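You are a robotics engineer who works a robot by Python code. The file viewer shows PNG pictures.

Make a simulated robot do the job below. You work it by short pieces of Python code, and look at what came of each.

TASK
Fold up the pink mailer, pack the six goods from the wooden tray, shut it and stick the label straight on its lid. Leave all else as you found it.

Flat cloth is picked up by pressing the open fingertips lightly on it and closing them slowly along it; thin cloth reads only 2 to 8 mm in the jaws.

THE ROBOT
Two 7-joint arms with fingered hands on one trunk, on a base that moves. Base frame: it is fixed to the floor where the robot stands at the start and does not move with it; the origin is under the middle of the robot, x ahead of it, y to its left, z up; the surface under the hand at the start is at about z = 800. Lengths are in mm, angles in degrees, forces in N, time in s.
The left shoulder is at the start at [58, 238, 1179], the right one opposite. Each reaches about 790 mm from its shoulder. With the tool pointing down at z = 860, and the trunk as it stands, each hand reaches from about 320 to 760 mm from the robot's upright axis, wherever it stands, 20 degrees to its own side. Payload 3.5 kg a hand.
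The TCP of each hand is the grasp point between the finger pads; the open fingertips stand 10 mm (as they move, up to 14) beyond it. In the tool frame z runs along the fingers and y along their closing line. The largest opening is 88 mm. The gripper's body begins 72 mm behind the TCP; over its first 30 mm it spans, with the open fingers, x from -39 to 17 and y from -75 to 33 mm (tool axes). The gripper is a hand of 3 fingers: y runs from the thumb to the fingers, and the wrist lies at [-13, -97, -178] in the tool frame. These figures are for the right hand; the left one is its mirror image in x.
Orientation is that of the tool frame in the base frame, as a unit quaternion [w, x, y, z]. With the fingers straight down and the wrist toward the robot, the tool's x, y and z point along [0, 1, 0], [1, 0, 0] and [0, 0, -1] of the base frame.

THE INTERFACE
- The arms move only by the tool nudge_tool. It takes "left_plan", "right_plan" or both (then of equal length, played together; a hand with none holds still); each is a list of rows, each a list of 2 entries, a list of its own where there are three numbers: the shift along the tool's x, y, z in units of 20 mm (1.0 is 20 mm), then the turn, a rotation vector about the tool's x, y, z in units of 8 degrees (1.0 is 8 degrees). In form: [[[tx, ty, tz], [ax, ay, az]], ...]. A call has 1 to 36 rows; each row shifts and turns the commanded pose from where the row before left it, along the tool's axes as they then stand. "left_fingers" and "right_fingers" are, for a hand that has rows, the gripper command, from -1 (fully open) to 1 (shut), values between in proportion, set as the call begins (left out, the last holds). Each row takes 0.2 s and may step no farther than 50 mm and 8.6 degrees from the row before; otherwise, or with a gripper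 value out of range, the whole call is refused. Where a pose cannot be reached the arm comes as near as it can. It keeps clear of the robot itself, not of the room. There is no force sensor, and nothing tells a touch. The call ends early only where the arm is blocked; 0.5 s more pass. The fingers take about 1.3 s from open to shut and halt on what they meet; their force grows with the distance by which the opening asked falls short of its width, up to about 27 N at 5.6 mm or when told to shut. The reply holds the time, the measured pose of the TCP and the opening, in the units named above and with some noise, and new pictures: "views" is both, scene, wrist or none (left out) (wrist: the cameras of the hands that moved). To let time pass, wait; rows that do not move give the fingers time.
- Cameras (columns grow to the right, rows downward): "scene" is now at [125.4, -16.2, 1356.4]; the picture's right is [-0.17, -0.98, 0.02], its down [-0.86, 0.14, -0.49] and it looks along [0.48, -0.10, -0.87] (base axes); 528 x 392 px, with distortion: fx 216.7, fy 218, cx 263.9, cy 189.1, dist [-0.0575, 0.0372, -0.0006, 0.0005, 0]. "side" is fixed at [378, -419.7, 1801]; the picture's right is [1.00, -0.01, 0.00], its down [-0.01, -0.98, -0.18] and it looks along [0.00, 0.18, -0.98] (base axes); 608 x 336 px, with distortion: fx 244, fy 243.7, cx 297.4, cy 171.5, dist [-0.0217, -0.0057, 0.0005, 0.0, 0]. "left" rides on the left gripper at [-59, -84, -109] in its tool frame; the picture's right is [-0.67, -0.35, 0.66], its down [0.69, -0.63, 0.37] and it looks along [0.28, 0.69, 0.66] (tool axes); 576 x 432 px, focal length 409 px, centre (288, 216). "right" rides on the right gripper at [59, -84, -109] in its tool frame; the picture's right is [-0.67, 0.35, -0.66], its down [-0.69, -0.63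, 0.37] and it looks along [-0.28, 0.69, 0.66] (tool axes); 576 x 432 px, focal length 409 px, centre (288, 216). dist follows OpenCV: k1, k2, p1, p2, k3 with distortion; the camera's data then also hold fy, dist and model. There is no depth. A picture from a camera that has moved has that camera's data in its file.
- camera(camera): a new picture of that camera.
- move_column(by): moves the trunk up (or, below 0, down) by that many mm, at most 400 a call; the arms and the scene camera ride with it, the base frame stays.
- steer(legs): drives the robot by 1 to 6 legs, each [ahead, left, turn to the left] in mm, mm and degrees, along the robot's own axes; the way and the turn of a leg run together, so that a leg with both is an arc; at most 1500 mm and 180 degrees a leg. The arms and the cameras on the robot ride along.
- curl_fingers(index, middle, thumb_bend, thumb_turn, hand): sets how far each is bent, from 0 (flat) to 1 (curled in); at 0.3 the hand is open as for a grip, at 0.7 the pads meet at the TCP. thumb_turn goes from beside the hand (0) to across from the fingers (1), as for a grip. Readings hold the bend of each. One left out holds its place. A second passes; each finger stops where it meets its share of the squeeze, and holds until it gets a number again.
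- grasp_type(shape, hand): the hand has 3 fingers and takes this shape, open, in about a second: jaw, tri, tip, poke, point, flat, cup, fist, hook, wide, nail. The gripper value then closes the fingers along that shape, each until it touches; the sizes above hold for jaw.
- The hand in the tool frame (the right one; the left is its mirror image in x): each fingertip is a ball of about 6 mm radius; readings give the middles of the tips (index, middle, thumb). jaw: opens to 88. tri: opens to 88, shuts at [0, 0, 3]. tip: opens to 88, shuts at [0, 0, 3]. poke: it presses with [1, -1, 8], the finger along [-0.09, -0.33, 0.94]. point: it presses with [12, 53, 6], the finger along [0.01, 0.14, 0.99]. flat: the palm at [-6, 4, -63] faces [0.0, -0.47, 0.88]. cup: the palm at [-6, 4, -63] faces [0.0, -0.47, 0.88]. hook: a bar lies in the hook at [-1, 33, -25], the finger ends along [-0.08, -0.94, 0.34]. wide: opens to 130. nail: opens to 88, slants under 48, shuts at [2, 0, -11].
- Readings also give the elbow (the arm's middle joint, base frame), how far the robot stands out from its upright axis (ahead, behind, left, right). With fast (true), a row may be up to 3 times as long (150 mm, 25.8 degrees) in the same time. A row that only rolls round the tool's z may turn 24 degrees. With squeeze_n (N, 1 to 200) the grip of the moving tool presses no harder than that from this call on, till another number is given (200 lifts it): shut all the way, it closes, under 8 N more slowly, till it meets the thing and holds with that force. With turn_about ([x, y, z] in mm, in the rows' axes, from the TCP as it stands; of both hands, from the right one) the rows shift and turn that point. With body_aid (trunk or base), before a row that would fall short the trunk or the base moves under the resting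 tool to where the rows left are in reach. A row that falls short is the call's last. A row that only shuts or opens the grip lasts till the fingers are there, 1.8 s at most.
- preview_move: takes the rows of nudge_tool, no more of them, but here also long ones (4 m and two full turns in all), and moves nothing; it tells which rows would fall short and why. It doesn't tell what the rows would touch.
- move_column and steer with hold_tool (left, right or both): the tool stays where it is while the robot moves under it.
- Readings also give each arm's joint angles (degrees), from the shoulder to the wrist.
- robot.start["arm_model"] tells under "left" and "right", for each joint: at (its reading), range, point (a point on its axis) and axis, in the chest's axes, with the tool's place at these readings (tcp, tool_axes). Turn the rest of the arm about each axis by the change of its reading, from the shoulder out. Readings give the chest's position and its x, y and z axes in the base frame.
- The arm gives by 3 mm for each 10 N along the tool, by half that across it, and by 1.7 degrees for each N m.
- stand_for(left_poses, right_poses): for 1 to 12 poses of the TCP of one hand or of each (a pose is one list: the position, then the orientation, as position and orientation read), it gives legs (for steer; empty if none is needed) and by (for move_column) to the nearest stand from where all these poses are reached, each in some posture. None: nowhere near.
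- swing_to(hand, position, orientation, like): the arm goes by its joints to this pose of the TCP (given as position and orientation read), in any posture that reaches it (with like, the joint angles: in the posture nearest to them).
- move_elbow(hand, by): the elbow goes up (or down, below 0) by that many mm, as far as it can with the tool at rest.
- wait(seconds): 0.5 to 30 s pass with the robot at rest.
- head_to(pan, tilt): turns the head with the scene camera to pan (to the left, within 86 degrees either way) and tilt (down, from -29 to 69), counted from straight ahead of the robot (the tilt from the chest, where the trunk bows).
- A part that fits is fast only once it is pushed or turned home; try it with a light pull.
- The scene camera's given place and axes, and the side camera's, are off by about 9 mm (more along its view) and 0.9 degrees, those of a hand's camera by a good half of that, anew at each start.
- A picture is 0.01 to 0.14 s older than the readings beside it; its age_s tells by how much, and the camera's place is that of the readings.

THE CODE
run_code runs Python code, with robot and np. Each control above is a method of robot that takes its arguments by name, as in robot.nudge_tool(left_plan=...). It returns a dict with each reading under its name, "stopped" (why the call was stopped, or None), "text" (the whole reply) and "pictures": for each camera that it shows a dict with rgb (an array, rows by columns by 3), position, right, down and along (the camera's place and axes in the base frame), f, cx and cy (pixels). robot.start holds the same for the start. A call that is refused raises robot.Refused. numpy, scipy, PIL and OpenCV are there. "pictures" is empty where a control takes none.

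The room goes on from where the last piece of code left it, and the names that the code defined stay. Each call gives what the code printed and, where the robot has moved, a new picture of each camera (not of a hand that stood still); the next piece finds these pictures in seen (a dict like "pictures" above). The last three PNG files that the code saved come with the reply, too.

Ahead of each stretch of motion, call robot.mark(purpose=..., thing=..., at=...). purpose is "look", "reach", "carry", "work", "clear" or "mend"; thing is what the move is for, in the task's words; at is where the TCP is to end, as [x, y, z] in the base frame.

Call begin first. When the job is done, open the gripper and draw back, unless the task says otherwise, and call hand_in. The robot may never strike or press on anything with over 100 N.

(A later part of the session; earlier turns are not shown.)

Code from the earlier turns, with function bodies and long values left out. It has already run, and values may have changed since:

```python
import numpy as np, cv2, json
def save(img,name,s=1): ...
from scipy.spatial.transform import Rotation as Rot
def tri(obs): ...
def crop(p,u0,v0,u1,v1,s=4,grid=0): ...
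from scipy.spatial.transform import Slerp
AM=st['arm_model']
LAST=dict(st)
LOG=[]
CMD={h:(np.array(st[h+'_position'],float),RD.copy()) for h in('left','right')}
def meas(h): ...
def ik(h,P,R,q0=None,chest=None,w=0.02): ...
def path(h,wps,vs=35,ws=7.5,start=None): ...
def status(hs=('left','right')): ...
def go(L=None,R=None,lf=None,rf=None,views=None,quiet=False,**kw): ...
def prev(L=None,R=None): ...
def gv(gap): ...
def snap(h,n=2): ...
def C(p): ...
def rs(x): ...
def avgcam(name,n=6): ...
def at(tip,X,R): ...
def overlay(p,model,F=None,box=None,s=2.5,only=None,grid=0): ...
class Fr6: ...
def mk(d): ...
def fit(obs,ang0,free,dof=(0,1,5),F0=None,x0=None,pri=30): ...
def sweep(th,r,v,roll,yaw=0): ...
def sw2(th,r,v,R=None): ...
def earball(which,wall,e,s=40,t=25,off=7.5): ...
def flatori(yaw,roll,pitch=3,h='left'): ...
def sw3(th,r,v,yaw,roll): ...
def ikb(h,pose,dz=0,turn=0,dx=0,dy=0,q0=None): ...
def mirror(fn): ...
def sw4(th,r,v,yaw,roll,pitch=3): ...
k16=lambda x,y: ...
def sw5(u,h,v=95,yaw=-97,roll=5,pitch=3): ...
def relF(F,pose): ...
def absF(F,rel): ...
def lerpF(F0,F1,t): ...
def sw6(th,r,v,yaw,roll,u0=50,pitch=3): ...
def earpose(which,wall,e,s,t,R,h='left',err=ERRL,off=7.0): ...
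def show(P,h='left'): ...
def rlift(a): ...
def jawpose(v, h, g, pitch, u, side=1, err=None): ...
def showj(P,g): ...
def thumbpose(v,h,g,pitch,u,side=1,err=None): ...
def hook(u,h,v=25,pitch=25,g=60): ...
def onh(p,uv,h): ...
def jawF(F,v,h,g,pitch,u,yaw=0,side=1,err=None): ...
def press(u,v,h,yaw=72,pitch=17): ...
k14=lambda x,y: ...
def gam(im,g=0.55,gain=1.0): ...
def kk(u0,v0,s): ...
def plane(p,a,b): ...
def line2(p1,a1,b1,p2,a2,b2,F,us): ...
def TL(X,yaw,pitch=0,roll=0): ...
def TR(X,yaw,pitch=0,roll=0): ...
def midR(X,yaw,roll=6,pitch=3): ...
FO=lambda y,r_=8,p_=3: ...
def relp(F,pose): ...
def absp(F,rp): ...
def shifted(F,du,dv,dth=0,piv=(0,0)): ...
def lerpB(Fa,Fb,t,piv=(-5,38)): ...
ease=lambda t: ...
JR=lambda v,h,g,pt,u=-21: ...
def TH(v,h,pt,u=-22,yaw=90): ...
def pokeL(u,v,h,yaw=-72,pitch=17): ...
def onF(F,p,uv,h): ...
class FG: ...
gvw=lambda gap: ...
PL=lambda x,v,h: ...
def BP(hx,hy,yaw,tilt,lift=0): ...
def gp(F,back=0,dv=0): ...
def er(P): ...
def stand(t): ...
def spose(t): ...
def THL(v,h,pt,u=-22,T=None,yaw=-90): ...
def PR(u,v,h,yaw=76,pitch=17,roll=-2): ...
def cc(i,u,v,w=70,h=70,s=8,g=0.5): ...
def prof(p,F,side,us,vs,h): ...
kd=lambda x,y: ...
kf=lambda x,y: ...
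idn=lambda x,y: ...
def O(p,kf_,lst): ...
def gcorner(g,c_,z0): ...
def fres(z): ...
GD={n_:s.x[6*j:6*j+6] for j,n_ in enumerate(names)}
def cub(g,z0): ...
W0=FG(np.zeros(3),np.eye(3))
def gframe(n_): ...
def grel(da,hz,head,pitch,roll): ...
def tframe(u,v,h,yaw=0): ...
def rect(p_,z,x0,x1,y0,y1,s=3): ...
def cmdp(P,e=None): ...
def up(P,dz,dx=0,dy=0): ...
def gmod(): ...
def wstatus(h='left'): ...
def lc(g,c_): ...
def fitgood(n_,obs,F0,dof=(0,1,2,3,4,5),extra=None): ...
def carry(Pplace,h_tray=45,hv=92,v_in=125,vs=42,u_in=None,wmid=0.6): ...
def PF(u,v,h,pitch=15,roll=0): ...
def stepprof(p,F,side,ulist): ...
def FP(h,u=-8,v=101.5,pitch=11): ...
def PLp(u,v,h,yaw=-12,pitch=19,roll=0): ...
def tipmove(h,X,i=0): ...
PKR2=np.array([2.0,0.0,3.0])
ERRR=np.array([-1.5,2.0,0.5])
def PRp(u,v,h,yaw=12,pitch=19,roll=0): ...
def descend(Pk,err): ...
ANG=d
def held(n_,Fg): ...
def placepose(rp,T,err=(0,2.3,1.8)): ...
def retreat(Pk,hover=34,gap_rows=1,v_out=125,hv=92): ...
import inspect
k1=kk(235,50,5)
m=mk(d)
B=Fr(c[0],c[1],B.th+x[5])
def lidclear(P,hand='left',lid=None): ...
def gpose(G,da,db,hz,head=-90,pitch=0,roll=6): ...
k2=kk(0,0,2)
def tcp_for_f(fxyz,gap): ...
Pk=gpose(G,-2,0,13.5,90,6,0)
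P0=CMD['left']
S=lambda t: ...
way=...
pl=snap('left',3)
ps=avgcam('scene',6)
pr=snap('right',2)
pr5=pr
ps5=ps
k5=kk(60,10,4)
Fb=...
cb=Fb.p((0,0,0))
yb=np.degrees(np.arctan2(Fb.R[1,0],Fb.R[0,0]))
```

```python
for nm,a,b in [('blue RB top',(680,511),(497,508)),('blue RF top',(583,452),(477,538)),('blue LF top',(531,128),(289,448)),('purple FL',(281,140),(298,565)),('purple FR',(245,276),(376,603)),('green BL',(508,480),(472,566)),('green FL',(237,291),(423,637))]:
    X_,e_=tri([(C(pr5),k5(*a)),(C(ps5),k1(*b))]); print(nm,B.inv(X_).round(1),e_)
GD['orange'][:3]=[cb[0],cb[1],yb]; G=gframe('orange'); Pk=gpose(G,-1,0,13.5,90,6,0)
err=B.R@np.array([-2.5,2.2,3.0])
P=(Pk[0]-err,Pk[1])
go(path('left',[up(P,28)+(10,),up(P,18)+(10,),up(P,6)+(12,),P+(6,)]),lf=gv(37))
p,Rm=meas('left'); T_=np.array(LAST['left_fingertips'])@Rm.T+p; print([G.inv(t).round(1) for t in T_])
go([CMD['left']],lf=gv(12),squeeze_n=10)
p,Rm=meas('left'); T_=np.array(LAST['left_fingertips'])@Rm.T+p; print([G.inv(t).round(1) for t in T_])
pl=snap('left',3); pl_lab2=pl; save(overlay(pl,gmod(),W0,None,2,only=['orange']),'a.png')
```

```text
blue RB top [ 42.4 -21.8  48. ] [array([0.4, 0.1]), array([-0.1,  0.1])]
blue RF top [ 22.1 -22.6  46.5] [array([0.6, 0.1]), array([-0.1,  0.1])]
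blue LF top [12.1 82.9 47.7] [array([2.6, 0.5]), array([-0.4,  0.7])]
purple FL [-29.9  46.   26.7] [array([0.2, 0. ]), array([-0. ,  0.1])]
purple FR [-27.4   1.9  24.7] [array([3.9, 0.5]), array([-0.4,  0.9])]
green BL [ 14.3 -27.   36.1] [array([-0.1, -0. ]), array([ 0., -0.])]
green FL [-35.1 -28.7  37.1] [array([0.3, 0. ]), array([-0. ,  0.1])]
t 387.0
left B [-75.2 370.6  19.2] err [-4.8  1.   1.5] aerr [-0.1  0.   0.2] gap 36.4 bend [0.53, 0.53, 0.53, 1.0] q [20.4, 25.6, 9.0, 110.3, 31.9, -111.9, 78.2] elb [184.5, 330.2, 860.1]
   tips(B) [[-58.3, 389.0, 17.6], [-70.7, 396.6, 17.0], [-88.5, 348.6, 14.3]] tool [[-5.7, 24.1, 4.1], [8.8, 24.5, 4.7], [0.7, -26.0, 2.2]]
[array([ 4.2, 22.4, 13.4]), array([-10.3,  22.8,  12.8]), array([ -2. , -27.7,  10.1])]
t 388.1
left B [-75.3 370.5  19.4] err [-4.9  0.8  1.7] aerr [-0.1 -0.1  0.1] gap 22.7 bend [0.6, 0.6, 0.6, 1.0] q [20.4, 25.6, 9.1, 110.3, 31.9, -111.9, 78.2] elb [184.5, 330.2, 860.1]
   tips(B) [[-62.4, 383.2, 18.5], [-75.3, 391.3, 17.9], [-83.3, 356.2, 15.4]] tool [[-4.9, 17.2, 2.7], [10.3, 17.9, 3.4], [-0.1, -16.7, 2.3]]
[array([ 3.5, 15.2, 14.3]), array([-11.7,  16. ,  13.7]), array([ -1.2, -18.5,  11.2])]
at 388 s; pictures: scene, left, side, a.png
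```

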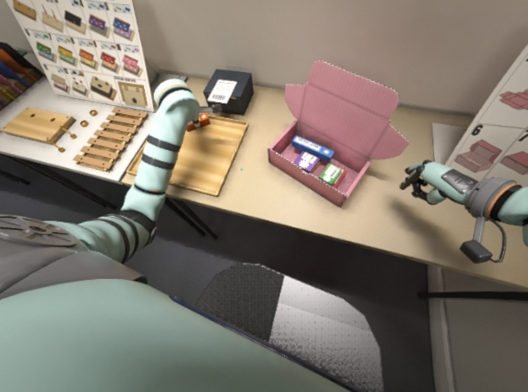

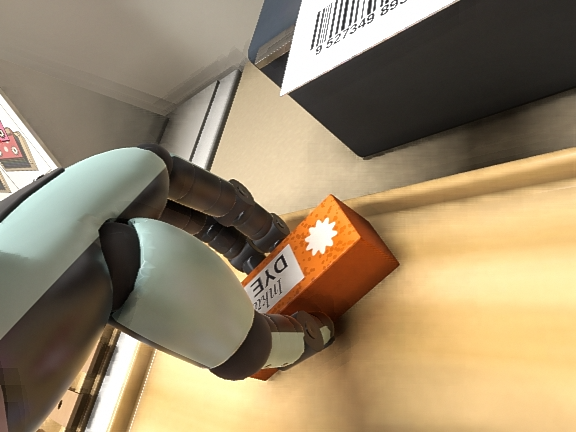

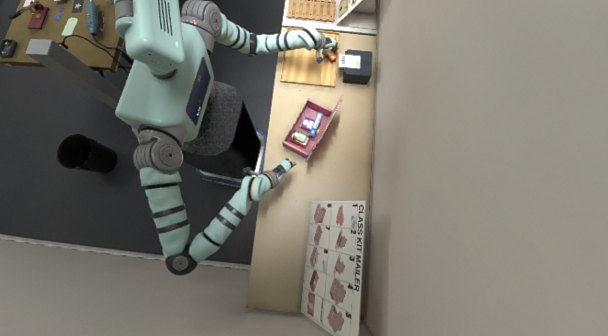

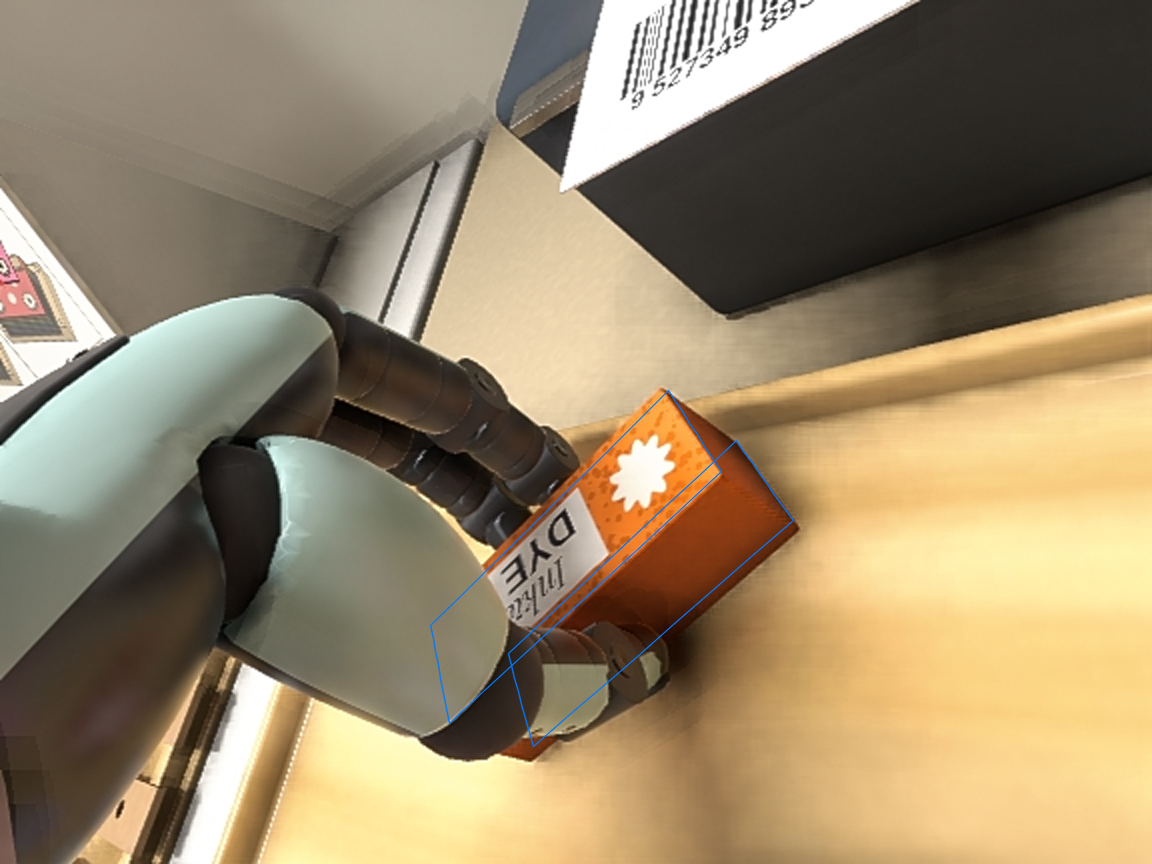

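```python
Fb=fitgood('orange',O(pl,k2,[('++t',(665,389)),('+-t',(720,474)),('+-b',(797,526)),('--b',(532,762))]),gframe('orange'),dof=(0,1,5))
cb=Fb.p((0,0,0)); yb=np.degrees(np.arctan2(Fb.R[1,0],Fb.R[0,0])); print(cb,yb); GD['orange'][:3]=[cb[0],cb[1],yb]
rp=held('orange',gframe('orange'))
Pp=placepose(rp,tframe(-12.5,23,25.3,-90+2),err=(0.3,-1.0,2.8))
X=B.inv(Pp[0]); print(X.round(1))
P0=CMD['left']; sl=Slerp([0,1],Rot.from_matrix([P0[1],Pp[1]])); X0=B.inv(P0[0]); S=lambda t:sl(t).as_matrix()
way=[up(P0,9,-1,0)+(9,),up(P0,30,-8,0)+(22,),(B.p((X0[0]-22,X0[1]-35,74)),S(0.12),42),(B.p((-70,240,92)),S(0.5),44),(B.p((-25,125,96)),S(0.95),44),(B.p((X[0]-2,X[1]+18,90)),Pp[1],40),(B.p((X[0],X[1]+1,70)),Pp[1],26),up(Pp,10)+(20,),up(Pp,2.5)+(8,),Pp]
Lc=path('left',way,ws=8); print(len(Lc)); prev(Lc)
def gcorners(P,nm):
    # good's corners for a hand pose P
    Rg=P[1]@rp[1].T; og=P[0]-Rg@rp[0]; g=GD[nm]
    return np.array([og+Rg@np.array([a*g[3]/2,b*g[4]/2,0]) for a in(-1,1) for b in(-1,1)])
for P in Lc[:9]: cc=gcorners(P,'orange'); print(P[0].round(0),'xmax',cc[:,0].max().round(0),'zb',cc[0,2].round(0))
```

```text
orange [-0.6 -2.   0.   0.   0.   1.9] res [2.4 0.7 1.4 1.3]
[538.52625599 310.93451315 804.19226906] -55.6923334906364
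[-13.6  24.7  37.7]
22
every row is in reach
left fingertips at the last pose, as now bent (base frame): [[444.0, -33.0, 838.0], [451.0, -20.0, 838.0], [416.0, -13.0, 836.0]]
[541. 308. 822.] xmax 573.0 zb 807.0
[541. 308. 827.] xmax 572.0 zb 812.0
[537. 308. 837.] xmax 569.0 zb 822.0
[534. 308. 848.] xmax 565.0 zb 833.0
[520. 298. 861.] xmax 550.0 zb 846.0
[506. 288. 874.] xmax 534.0 zb 859.0
[498. 256. 880.] xmax 522.0 zb 865.0
[490. 225. 886.] xmax 510.0 zb 871.0
[482. 194. 892.] xmax 497.0 zb 877.0
at 388 s; pictures: scene, side
```

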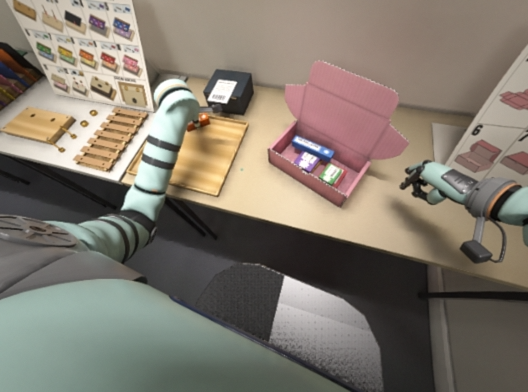

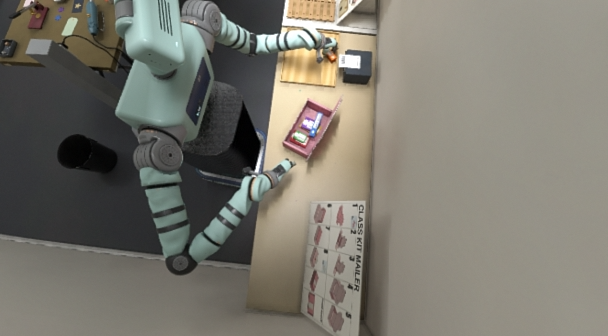

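```python
robot.mark(purpose='carry',thing='orange good into the mailer',at=[float(v) for v in Pp[0]])
go(Lc)
pl=snap('left',2); pr=snap('right',2); ps=avgcam('scene',6)
save(pl['rgb'],'a.png',1.5); save(gam(crop(pr,60,10,300,230,4),0.8),'b.png')
```

```text
t 392.9
left B [-13.7  25.1  46.5] err [-0.1  0.4  8.8] aerr [-0.  -1.1  0.5] gap 20.9 bend [0.6, 0.6, 0.61, 1.0] q [29.4, 15.4, -28.1, 123.1, 41.1, -110.8, 63.4] elb [211.9, 248.0, 848.7]
   tips(B) [[3.3, 20.0, 45.4], [3.7, 34.7, 45.2], [-29.4, 25.0, 41.3]] tool [[-5.3, 16.7, 3.2], [9.4, 17.2, 3.4], [0.1, -16.2, 3.2]]
at 393 s; pictures: scene, left, side, a.png, b.png
```

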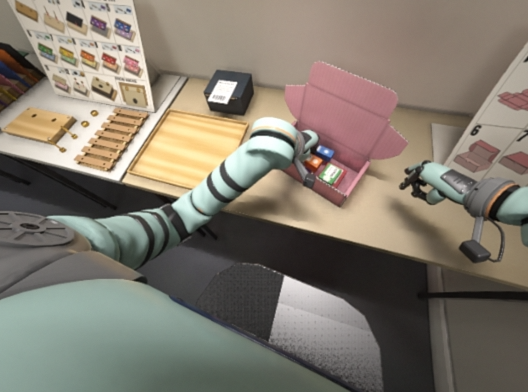

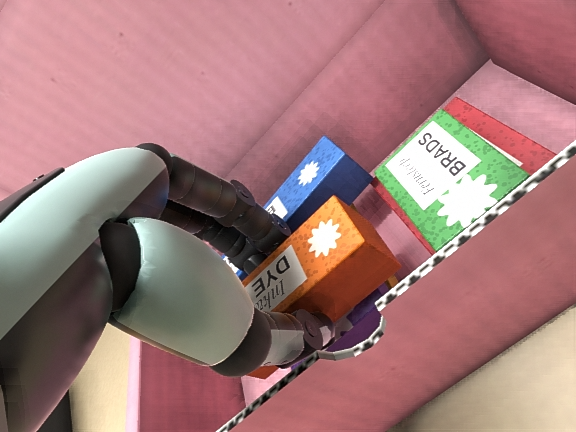

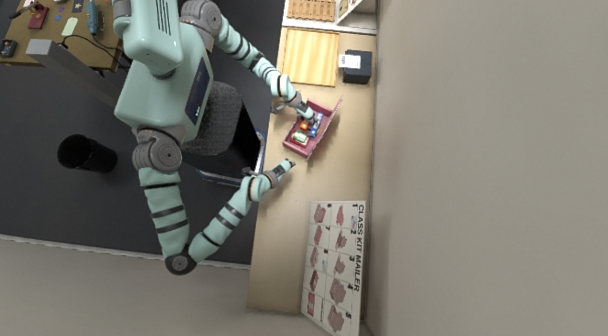

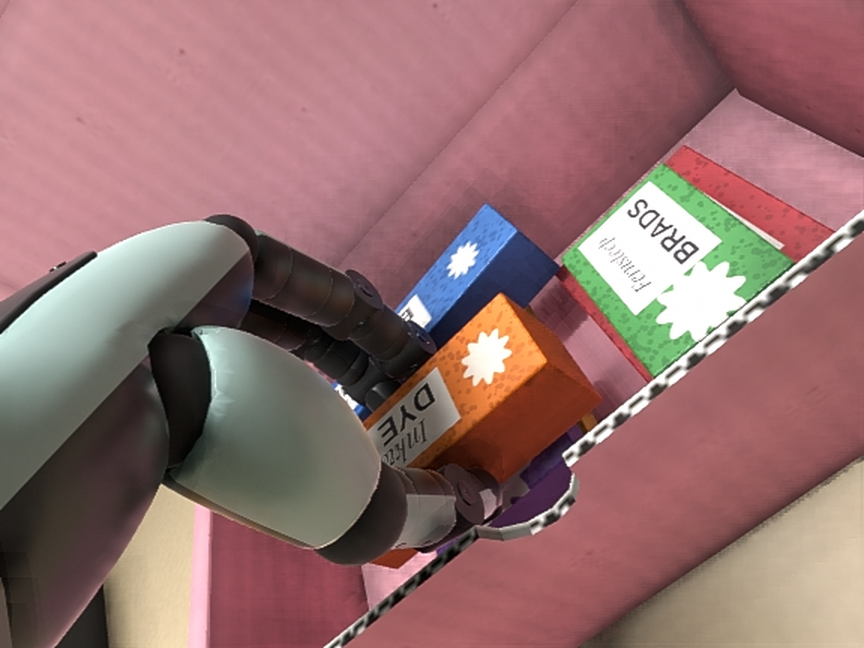

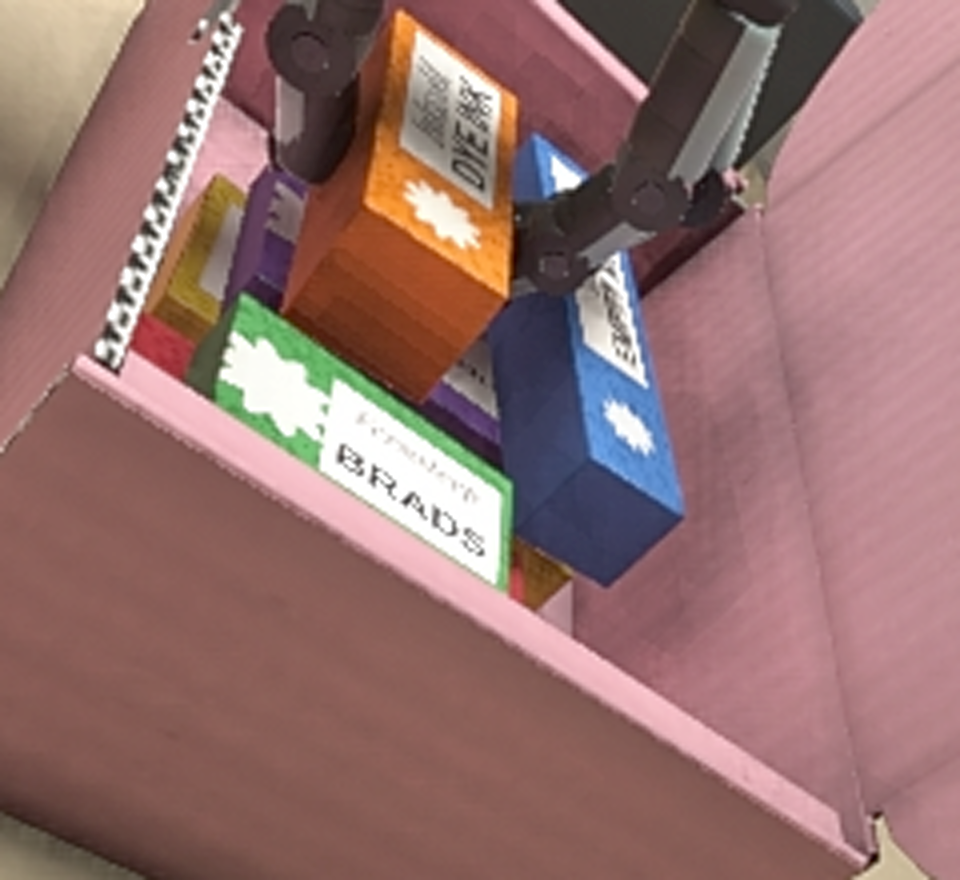

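```python
k15=kk(0,0,1.5)
for nm,a,b in [('or RF bot',(283,315),(601,397)),('or RF top',(364,205),(548,360)),('or RB top',(507,297),(502,293)),('blue RB top',(684,517),(487,204)),('blue RF top',(586,457),(517,231)),('green BL',(513,484),(562,258)),('green FL',(243,294),(655,376))]:
    X_,e_=tri([(C(pr),k5(*a)),(C(pl),k15(*b))]); print(nm,B.inv(X_).round(1),e_)
print(robot.wait.__doc__)
print({k:v for k,v in LAST.items() if 'chest' in k or 'column' in k})
for L_ in LOG[-8:]: print(L_['time'],[v for k,v in L_.items() if 'chest' in k][0])
save(gam(crop(pl,220,180,440,400,4.5),0.6),'a.png'); save(gam(crop(pr,100,0,260,130,7),0.55),'b.png')
```

```text
or RF bot [-24.5 -13.2  28.8] [array([ 0.6, -0. ]), array([0.8, 0.6])]
or RF top [-26.4 -13.9  52.7] [array([ 0.4, -0. ]), array([0.6, 0.5])]
or RB top [ -1.7 -13.7  55. ] [array([-0.2,  0. ]), array([-0.3, -0.2])]
blue RB top [ 44.  -22.2  46.3] [array([-0.2,  0.1]), array([-0.3, -0.2])]
blue RF top [ 22.6 -24.5  46.1] [array([ 0.7, -0.2]), array([1. , 0.7])]
green BL [ 15.3 -27.7  35. ] [array([-0.4,  0.1]), array([-0.5, -0.4])]
green FL [-34.  -26.9  35.1] [array([0.2, 0. ]), array([0.2, 0.2])]
None
{'chest position': [-19.1, -1.6, 1125.7], 'chest axes': [[0.9654, -0.2005, -0.1666], [0.2035, 0.9791, 0.0008], [0.163, -0.0347, 0.986]]}
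376.3 [-15.5, -0.5, 1124.7]
381.0 [-17.6, -1.8, 1126.2]
381.6 [-20.3, -1.5, 1125.2]
382.3 [-17.4, -1.9, 1125.8]
385.7 [-16.4, -0.4, 1124.8]
387.0 [-15.2, -1.5, 1124.7]
388.1 [-15.2, -1.5, 1124.8]
392.9 [-19.1, -1.6, 1125.7]
at 393 s; pictures: a.png, b.png
```

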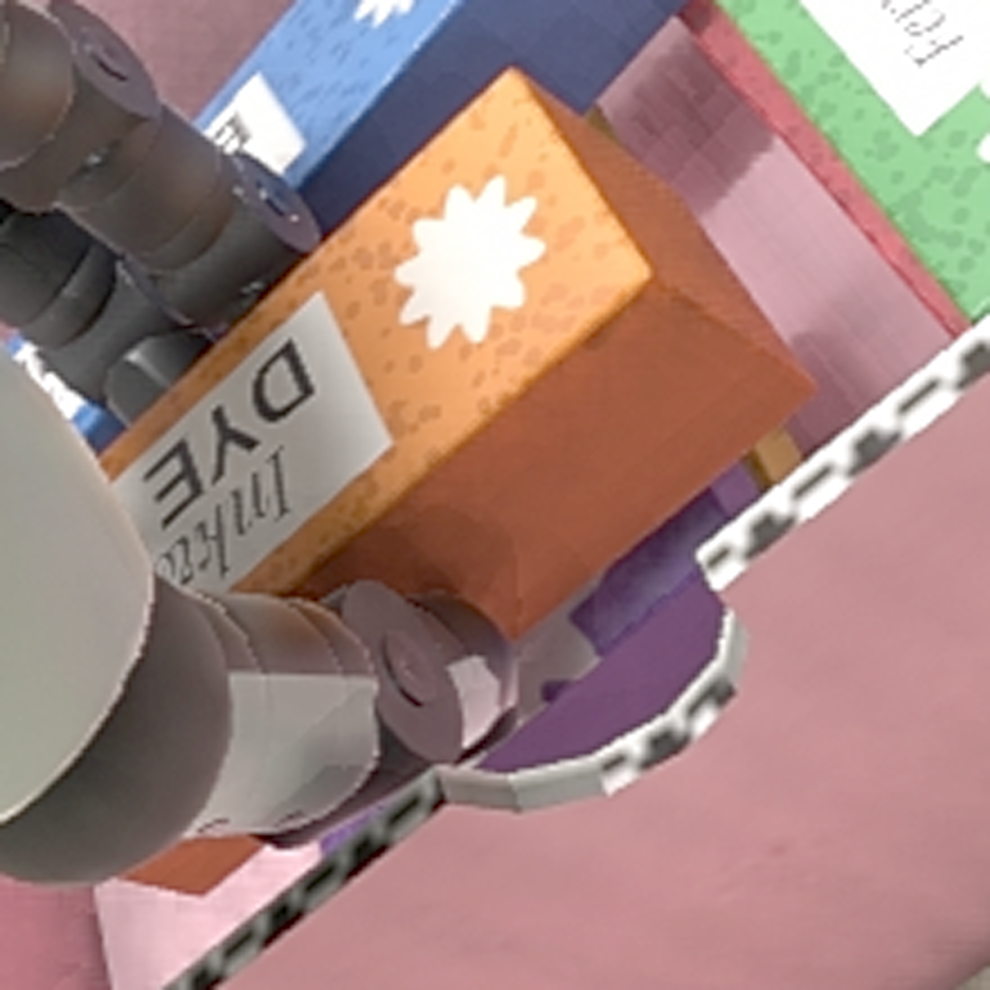

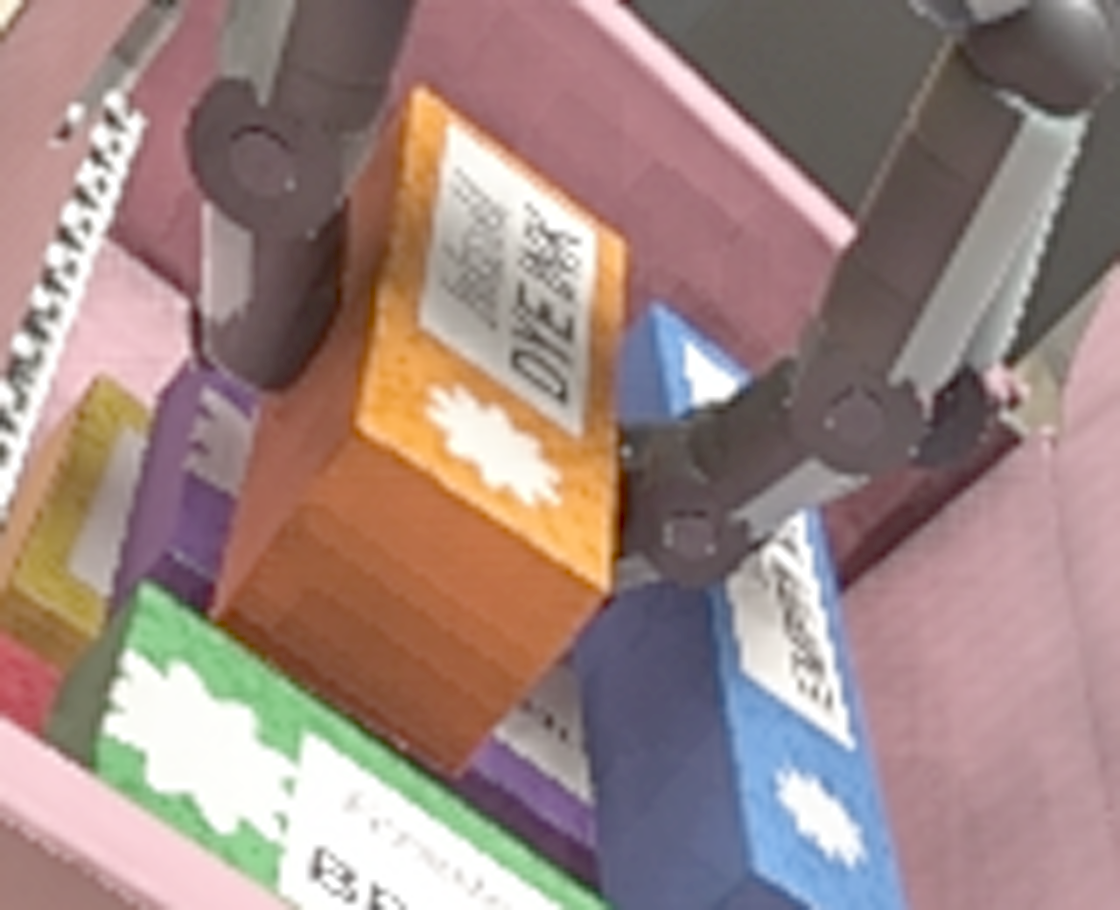

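```python
m0=mk(dict(f=90,b=90,lid=0,wL=0,wR=0,flap=0))
print('wR',m0['wR'].round(1).tolist()); print('lid',m0['lid'].round(1).tolist()); print('flap',m0['flap'].round(1).tolist()); print('front',m0['front'].round(1).tolist())
m1=mk(dict(ANG,f=90,b=90,lid=90,wL=90,wR=90,flap=90)); print('closed wR',m1['wR'].round(1).tolist()); print(m1['flap'].round(1).tolist()); print(m1['stripR'].round(1).tolist())
print(AM['right']['range'])
```

```text
wR [[56.2, -97.0, 63.5], [56.2, -107.0, 65.5], [56.2, -119.0, 72.5], [56.2, -131.0, 83.5], [56.2, -141.0, 96.5], [56.2, -148.6, 109.0], [56.2, -148.6, 145.5], [56.2, -97.0, 162.5]]
lid [[56.2, 97.0, 61.5], [56.2, 97.0, 170.0], [56.2, -97.0, 170.0], [56.2, -97.0, 61.5]]
flap [[56.2, 92.0, 170.0], [56.2, 92.0, 208.5], [56.2, 88.0, 217.5], [56.2, 77.0, 224.5], [56.2, -77.0, 224.5], [56.2, -88.0, 217.5], [56.2, -92.0, 208.5], [56.2, -92.0, 170.0]]
front [[-56.2, 104.5, 1.0], [-56.2, 104.5, 61.9], [-56.2, 11.3, 61.9], [-56.2, 9.8, 56.4], [-56.2, 5.7, 52.4], [-56.2, 0.0, 50.9], [-56.2, -5.6, 52.4], [-56.2, -9.8, 56.4], [-56.2, -11.3, 61.9], [-56.2, -104.5, 61.9], [-56.2, -104.5, 1.0]]
closed wR [[54.5, -96.7, 61.5], [52.5, -96.7, 51.5], [45.5, -96.7, 39.5], [34.5, -96.7, 27.5], [21.5, -96.7, 17.5], [9.0, -96.7, 9.9], [-27.5, -96.7, 9.9], [-44.5, -96.7, 61.5]]
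[[-51.7, 92.0, 61.5], [-51.7, 92.0, 23.0], [-51.7, 88.0, 14.0], [-51.7, 77.0, 7.0], [-51.7, -77.0, 7.0], [-51.7, -88.0, 14.0], [-51.7, -92.0, 23.0], [-51.7, -92.0, 61.5]]
[[52.5, -107.3, 63.4], [52.5, -101.3, 63.4], [-52.5, -101.3, 63.4], [-52.5, -107.3, 63.4]]
[[-66.0, 170.0], [-23.0, 147.0], [-147.0, 147.0], [2.0, 144.0], [-164.0, 164.0], [-164.0, 164.0], [-172.0, 172.0]]
at 393 s; pictures: none, as the robot has not moved
```

```python
HU,HH=55.8,61.5
def wingpt(s,al,w,d,r,off=7.0):
    a=np.radians(al); w=np.radians(w)
    er=np.array([-np.sin(a),0,np.cos(a)]); n=np.array([-np.cos(a),0,-np.sin(a)]); vv=np.array([0,s,0.])
    ed=np.cos(w)*vv+np.sin(w)*n; nw=np.cos(w)*n-np.sin(w)*vv
    return np.array([HU,s*97,HH])+r*er+d*ed-off*nw
print(ERRR,PKR2)
pts=[wingpt(-1,-14,0,42,76),wingpt(-1,5,45,38,76),wingpt(-1,5,93,35,77),wingpt(-1,52,93,34,78)]
print(np.round(pts))
for o_ in [(0,0,35),(15,10,40),(30,10,45),(45,10,40),(45,20,30),(60,20,30),(60,35,20),(75,40,15),(30,0,60),(15,0,65),(0,0,70)]:
    q=np.array(LAST['right_joint angles']); out=[]
    for X in pts:
        P=PRp(*X,*o_); q,e1,e2=ik('right',P[0],P[1],q); out.append((int(q[3]),round(e1),round(e2)))
    print(o_,out,q.round(0),(P[0]+P[1]@np.array([-13,-97,-178])).round(0))
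```

```text
[-1.5  2.   0.5] [2. 0. 3.]
[[  81. -139.  134.]
 [  27. -129.  135.]
 [  14. -102.  135.]
 [ -27. -102.   82.]]
(0, 0, 35) [(125, 0, 0), (135, 0, 0), (134, 0, 0), (137, 0, 0)] [  44.   45.  -52.  138.   46. -101.  141.] [ 220. -189. 1022.]
(15, 10, 40) [(125, 0, 0), (135, 0, 0), (135, 0, 0), (137, 0, 0)] [ 29.  43. -42. 138.  32. -79. 115.] [ 211. -216.  996.]
(30, 10, 45) [(116, 0, 0), (127, 0, 0), (128, 0, 0), (131, 0, 0)] [ 29.  51. -39. 132.  45. -52.  93.] [ 238. -261.  986.]
(45, 10, 40) [(107, 0, 0), (119, 0, 0), (121, 0, 0), (125, 0, 0)] [ 38.  56. -42. 126.  66. -45.  67.] [ 273. -279.  996.]
(45, 20, 30) [(117, 0, 0), (128, 0, 0), (129, 0, 0), (132, 0, 0)] [ 32.  52. -41. 133.  43. -53.  78.] [ 238. -254.  993.]
(60, 20, 30) [(106, 0, 0), (119, 0, 0), (120, 0, 0), (124, 0, 0)] [ 35.  54. -39. 125.  70. -44.  45.] [ 274. -282.  993.]
(60, 35, 20) [(116, 0, 0), (127, 0, 0), (128, 0, 0), (130, 0, 0)] [ 23.  49. -36. 130.  39. -36.  49.] [ 230. -268.  964.]
(75, 40, 15) [(106, 0, 0), (118, 0, 0), (120, 0, 0), (122, 0, 0)] [ 19.  42. -26. 123.  82. -37.  -4.] [ 256. -295.  952.]
(30, 0, 60) [(104, 0, 0), (116, 0, 0), (118, 0, 0), (121, 0, 0)] [ 29.  53. -37. 121.  76. -35.  66.] [ 270. -299.  959.]
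(15, 0, 65) [(114, 0, 0), (125, 0, 0), (126, 0, 0), (127, 0, 0)] [ 17.  44. -31. 128.  46. -39.  91.] [ 228. -276.  945.]
(0, 0, 70) [(121, 0, 0), (131, 0, 0), (132, 0, 0), (131, 0, 0)] [  4.  25. -25. 132.  28. -46.  95.] [ 193. -241.  930.]
at 393 s; pictures: none, as the robot has not moved
```

```python
OR=(10,5,50)
def RW(al,w,d,r=76,o=None,off=7.0): return PRp(*wingpt(-1,al,w,d,r,off),*(o or OR))
P0=CMD['right']; Pe=RW(-14,0,41,off=15); sl=Slerp([0,1],Rot.from_matrix([P0[1],Pe[1]])); S=lambda t:sl(t).as_matrix()
def ballpose(X,R_): return at(PKR2,np.array(X,float)-ERRR,R_)
Rr=path('right',[ballpose((48,-196,112),S(0.42))+(20,),ballpose((84,-182,130),S(0.8))+(20,),ballpose((92,-160,133),S(1))+(16,),Pe+(12,)],ws=8)
L0=CMD['left']; f=lambda du,dh:(L0[0]+B.R@np.array([du,0,dh]),L0[1])
Ll=[f(0,6),f(-4,6.5),f(-4.5,3),f(-4.5,-1.5)]
print(len(Rr)); prev(Ll+[Ll[-1]]*(len(Rr)-4),Rr)
for P in Rr: print(B.inv(P[0]).round(0),B.inv(P[0]+P[1]@np.array([0,35,-45])).round(0),B.inv(P[0]+P[1]@np.array([20,-46,-60])).round(0))
```

```text
12
every row is in reach
left fingertips at the last pose, as now bent (base frame): [[439.0, -31.0, 837.0], [446.0, -19.0, 837.0], [412.0, -11.0, 833.0]]
right fingertips at the last pose, as now bent (base frame): [[448.0, -215.0, 932.0], [429.0, -249.0, 952.0], [434.0, -238.0, 959.0]]
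[  23. -194.   96.] [  36. -181.  150.] [ -21. -242.  138.]
[  33. -196.  102.] [  50. -188.  155.] [ -13. -243.  145.]
[  42. -198.  108.] [  64. -195.  160.] [  -4. -244.  151.]
[  51. -201.  113.] [  78. -202.  164.] [   5. -245.  158.]
[  60. -197.  118.] [  90. -204.  166.] [  13. -241.  163.]
[  69. -194.  122.] [ 101. -205.  167.] [  22. -236.  169.]
[  77. -191.  126.] [ 112. -207.  169.] [  31. -232.  174.]
[  86. -187.  130.] [ 122. -208.  169.] [  40. -227.  179.]
[  90. -176.  132.] [ 127. -202.  167.] [  44. -216.  182.]
[  94. -166.  133.] [ 131. -196.  164.] [  49. -204.  184.]
[  92. -155.  132.] [ 129. -185.  163.] [  47. -193.  183.]
[  91. -144.  132.] [ 127. -174.  162.] [  46. -182.  183.]
at 393 s; pictures: scene, side
```

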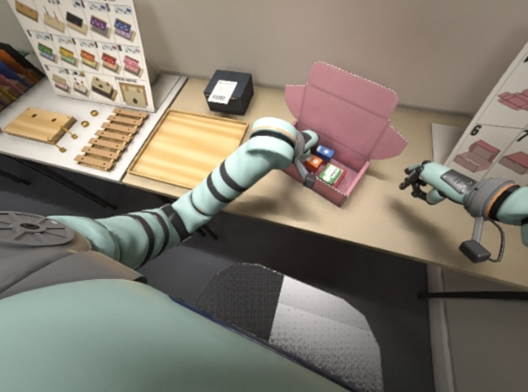

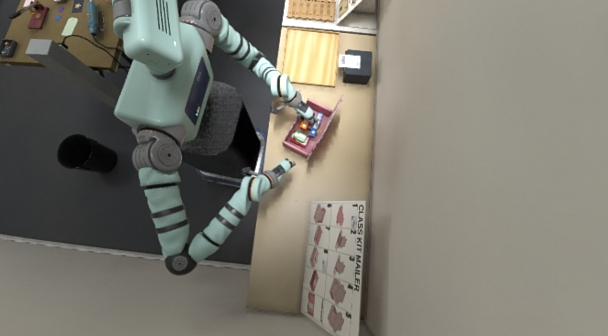

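```python
robot.mark(purpose='reach',thing="mailer lid's right wing",at=[float(v) for v in Rr[-1][0]])
go(Ll,Rr)
pl=snap('left',2); pr=snap('right',3); ps=avgcam('scene',6)
ANG.update(b=90.5,f=90.5); m=mk(ANG)
save(overlay(pr,m,B,None,2,only=['floor','strip','lid','w','flap']),'a.png')
save(overlay(ps,m,B,(235,50,455,230),4.5,only=['floor','strip','lid','w']),'b.png'); save(pl['rgb'],'c.png',1.5)
```

```text
t 395.6
left B [-17.6  24.6  40.8] err [ 0.5 -0.1  4.6] aerr [-0.1  0.3  0.5] gap 20.5 bend [0.6, 0.59, 0.61, 1.0] q [28.7, 15.1, -27.8, 123.6, 42.0, -112.2, 63.5] elb [208.7, 248.8, 847.1]
   tips(B) [[-0.7, 19.7, 38.1], [1.2, 33.1, 38.8], [-33.5, 24.9, 37.2]] tool [[-5.1, 16.5, 4.4], [8.3, 18.6, 3.8], [0.4, -16.2, 2.0]]
right B [  89.9 -138.7  132.2] err [-0.8  4.9  0.7] aerr [-0.4 -0.1  0.2] gap 0.1 bend [0.71, 0.93, 1.0, 1.0] q [35.8, 54.3, -29.4, 122.9, 53.0, -57.5, 103.8] elb [74.4, -486.8, 967.7]
   tips(B) [[90.5, -135.0, 131.4], [89.3, -175.0, 152.1], [88.5, -162.1, 159.1]] tool [[1.7, 1.0, 3.3], [-7.9, -3.4, -40.5], [5.7, -2.4, -35.1]]
at 396 s; pictures: scene, right, left, side, a.png, b.png, c.png
```

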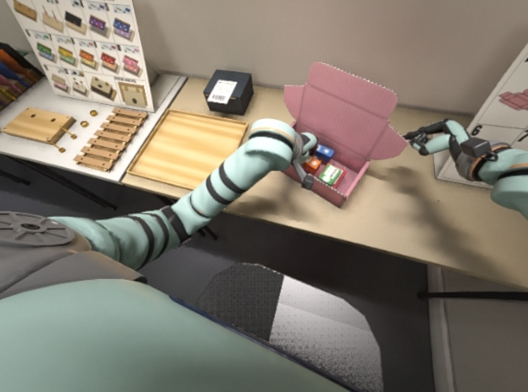

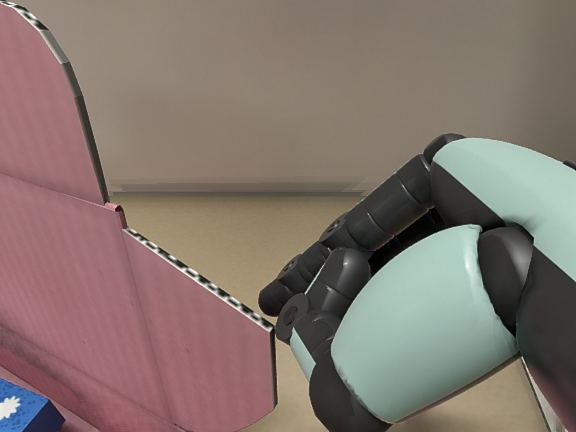

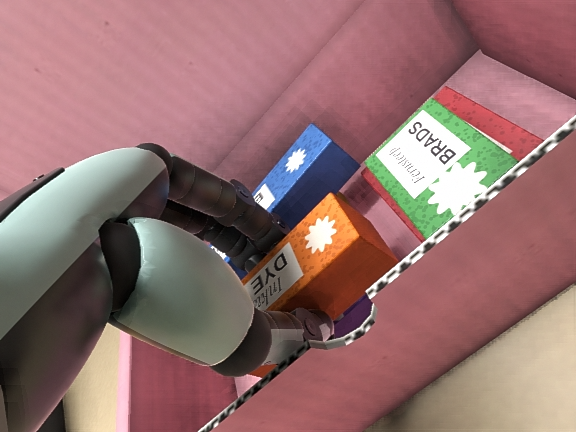

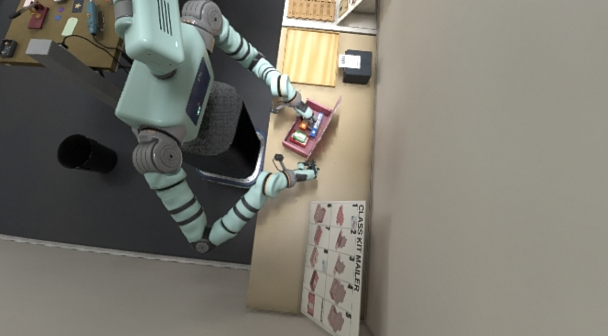

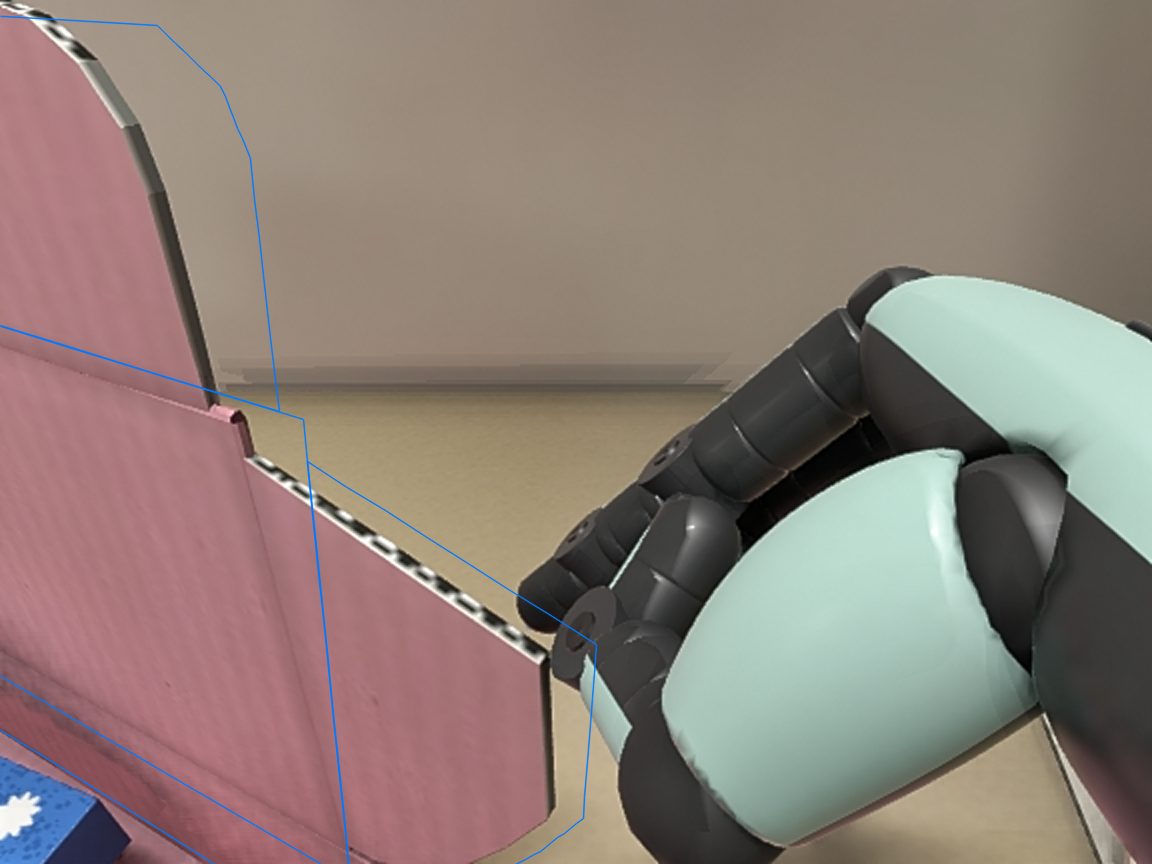

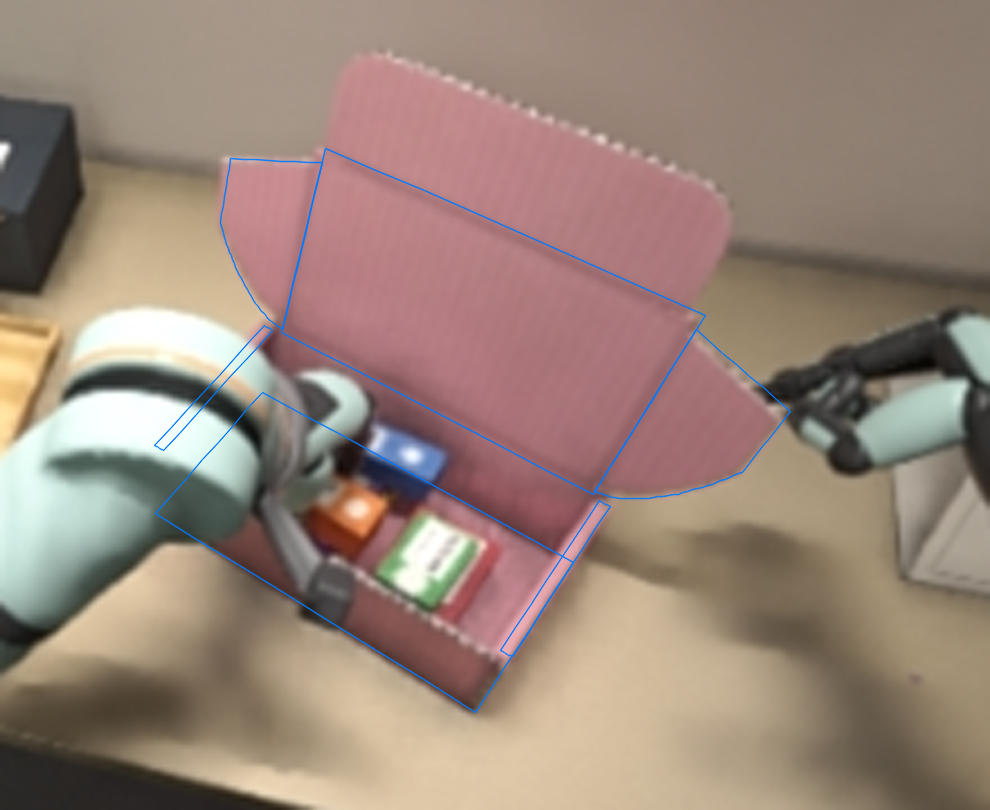

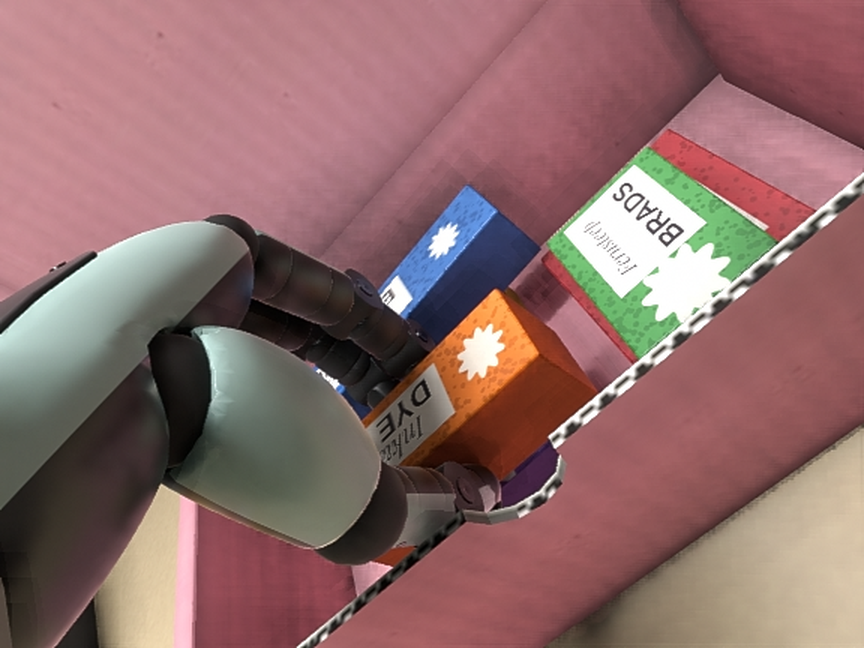

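```python
k45=kk(235,50,4.5)
obs=[(pr,k2(*uv),n,i) for n,i,uv in [('lid',2,(238,418)),('wR',7,(248,458)),('wR',6,(545,660)),('wR',5,(550,815)),('flap',7,(212,407))]]
obs+=[(ps,k45(*uv),n,i) for n,i,uv in [('lid',2,(697,319)),('wR',6,(783,417)),('lid',1,(319,151)),('wL',6,(222,160)),('floor',2,(476,712)),('outerR',2,(505,667))]]
x,d=fit(obs,ANG,['lid','wL','wR'],dof=(0,1,2,5),F0=B)
for nm,a,b in [('lid2',(238,418),(697,319)),('wR6',(545,660),(783,417))]:
    X_,e_=tri([(C(pr),k2(*a)),(C(ps),k45(*b))]); print(nm,B.inv(X_).round(1),e_)
print(mk(d)['wR'][6],mk(d)['lid'][2])
```

```text
pose [-4.7  0.8  4.3  0.   0.   1.1] {'lid': -10.9, 'wL': -5.8, 'wR': -0.5} res [0.1 0.8 1.1 3.5 0.7 1.3 1.6 3.7 1.4 0.4 1.4]
lid2 [ 71.4 -95.7 172.7] [array([-0.3,  2.2]), array([ 0.2, -0.3])]
wR6 [  68.  -146.6  148.5] [array([0.7, 3.9]), array([ 0. , -0.5])]
[  71.32757302 -148.6005838   144.08242556] [ 75.2920874 -97.        168.2641515]
at 396 s; pictures: none, as the robot has not moved
```

```python
HU,HH=55.0,64.5; ERRR=np.array([0.3,3.5,0.7])
sched=[(-9,0,41.5,9),(-4,1,41.5,7),(0,7,41,7),(3,17,40.5,7),(4,30,39.5,7),(4,45,38,7)]
Rr=path('right',[RW(a,w,d_,76,off=o_)+(12,) for a,w,d_,o_ in sched]); print(len(Rr),[B.inv(P[0]).round(0).tolist() for P in Rr])
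robot.mark(purpose='work',thing="mailer lid's right wing",at=[float(v) for v in Rr[-1][0]])
go(None,Rr); status(['left'])
pr=snap('right',3); ps=avgcam('scene',6)
def Bz(dz=3): return FG(B.p((-0.8,0,dz)),B.R)
md=mk(dict(ANG,b=90,lid=4,wR=45))
save(overlay(pr,md,Bz(),None,2,only=['floor','strip','lid','w','flap']),'a.png')
save(overlay(ps,md,Bz(),(235,50,455,230),4.5,only=['floor','strip','lid','w']),'b.png')
```

```text
7 [[83.0, -145.0, 135.0], [76.0, -146.0, 138.0], [67.0, -146.0, 140.0], [57.0, -146.0, 140.0], [46.0, -145.0, 140.0], [36.0, -142.0, 139.0], [28.0, -136.0, 138.0]]
t 397.5
right B [  28.4 -134.4  138. ] err [ 0.5  1.5 -0.5] aerr [-0.2 -0.2  0.1] gap 0.1 bend [0.71, 0.93, 1.0, 1.0] q [31.4, 52.7, -29.0, 135.4, 48.3, -67.8, 113.7] elb [61.5, -483.1, 952.5]
   tips(B) [[29.1, -130.7, 137.2], [27.8, -170.7, 157.8], [27.0, -157.9, 164.8]] tool [[1.7, 1.0, 3.3], [-7.9, -3.4, -40.5], [5.7, -2.4, -35.1]]
left B [-18.7  25.   41.8] err [-0.6  0.2  5.6] aerr [-0.1 -0.1  0.5] gap 21.0 bend [0.6, 0.59, 0.61, 1.0] q [28.5, 15.3, -28.0, 123.7, 41.7, -111.8, 63.4] elb [209.1, 251.5, 849.4]
   tips(B) [[-1.1, 20.1, 40.8], [-0.6, 34.0, 40.8], [-34.6, 25.2, 38.1]] tool [[-5.0, 17.3, 2.9], [8.9, 18.0, 2.9], [0.4, -16.2, 2.0]]
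at 397 s; pictures: scene, right, side, a.png, b.png
```

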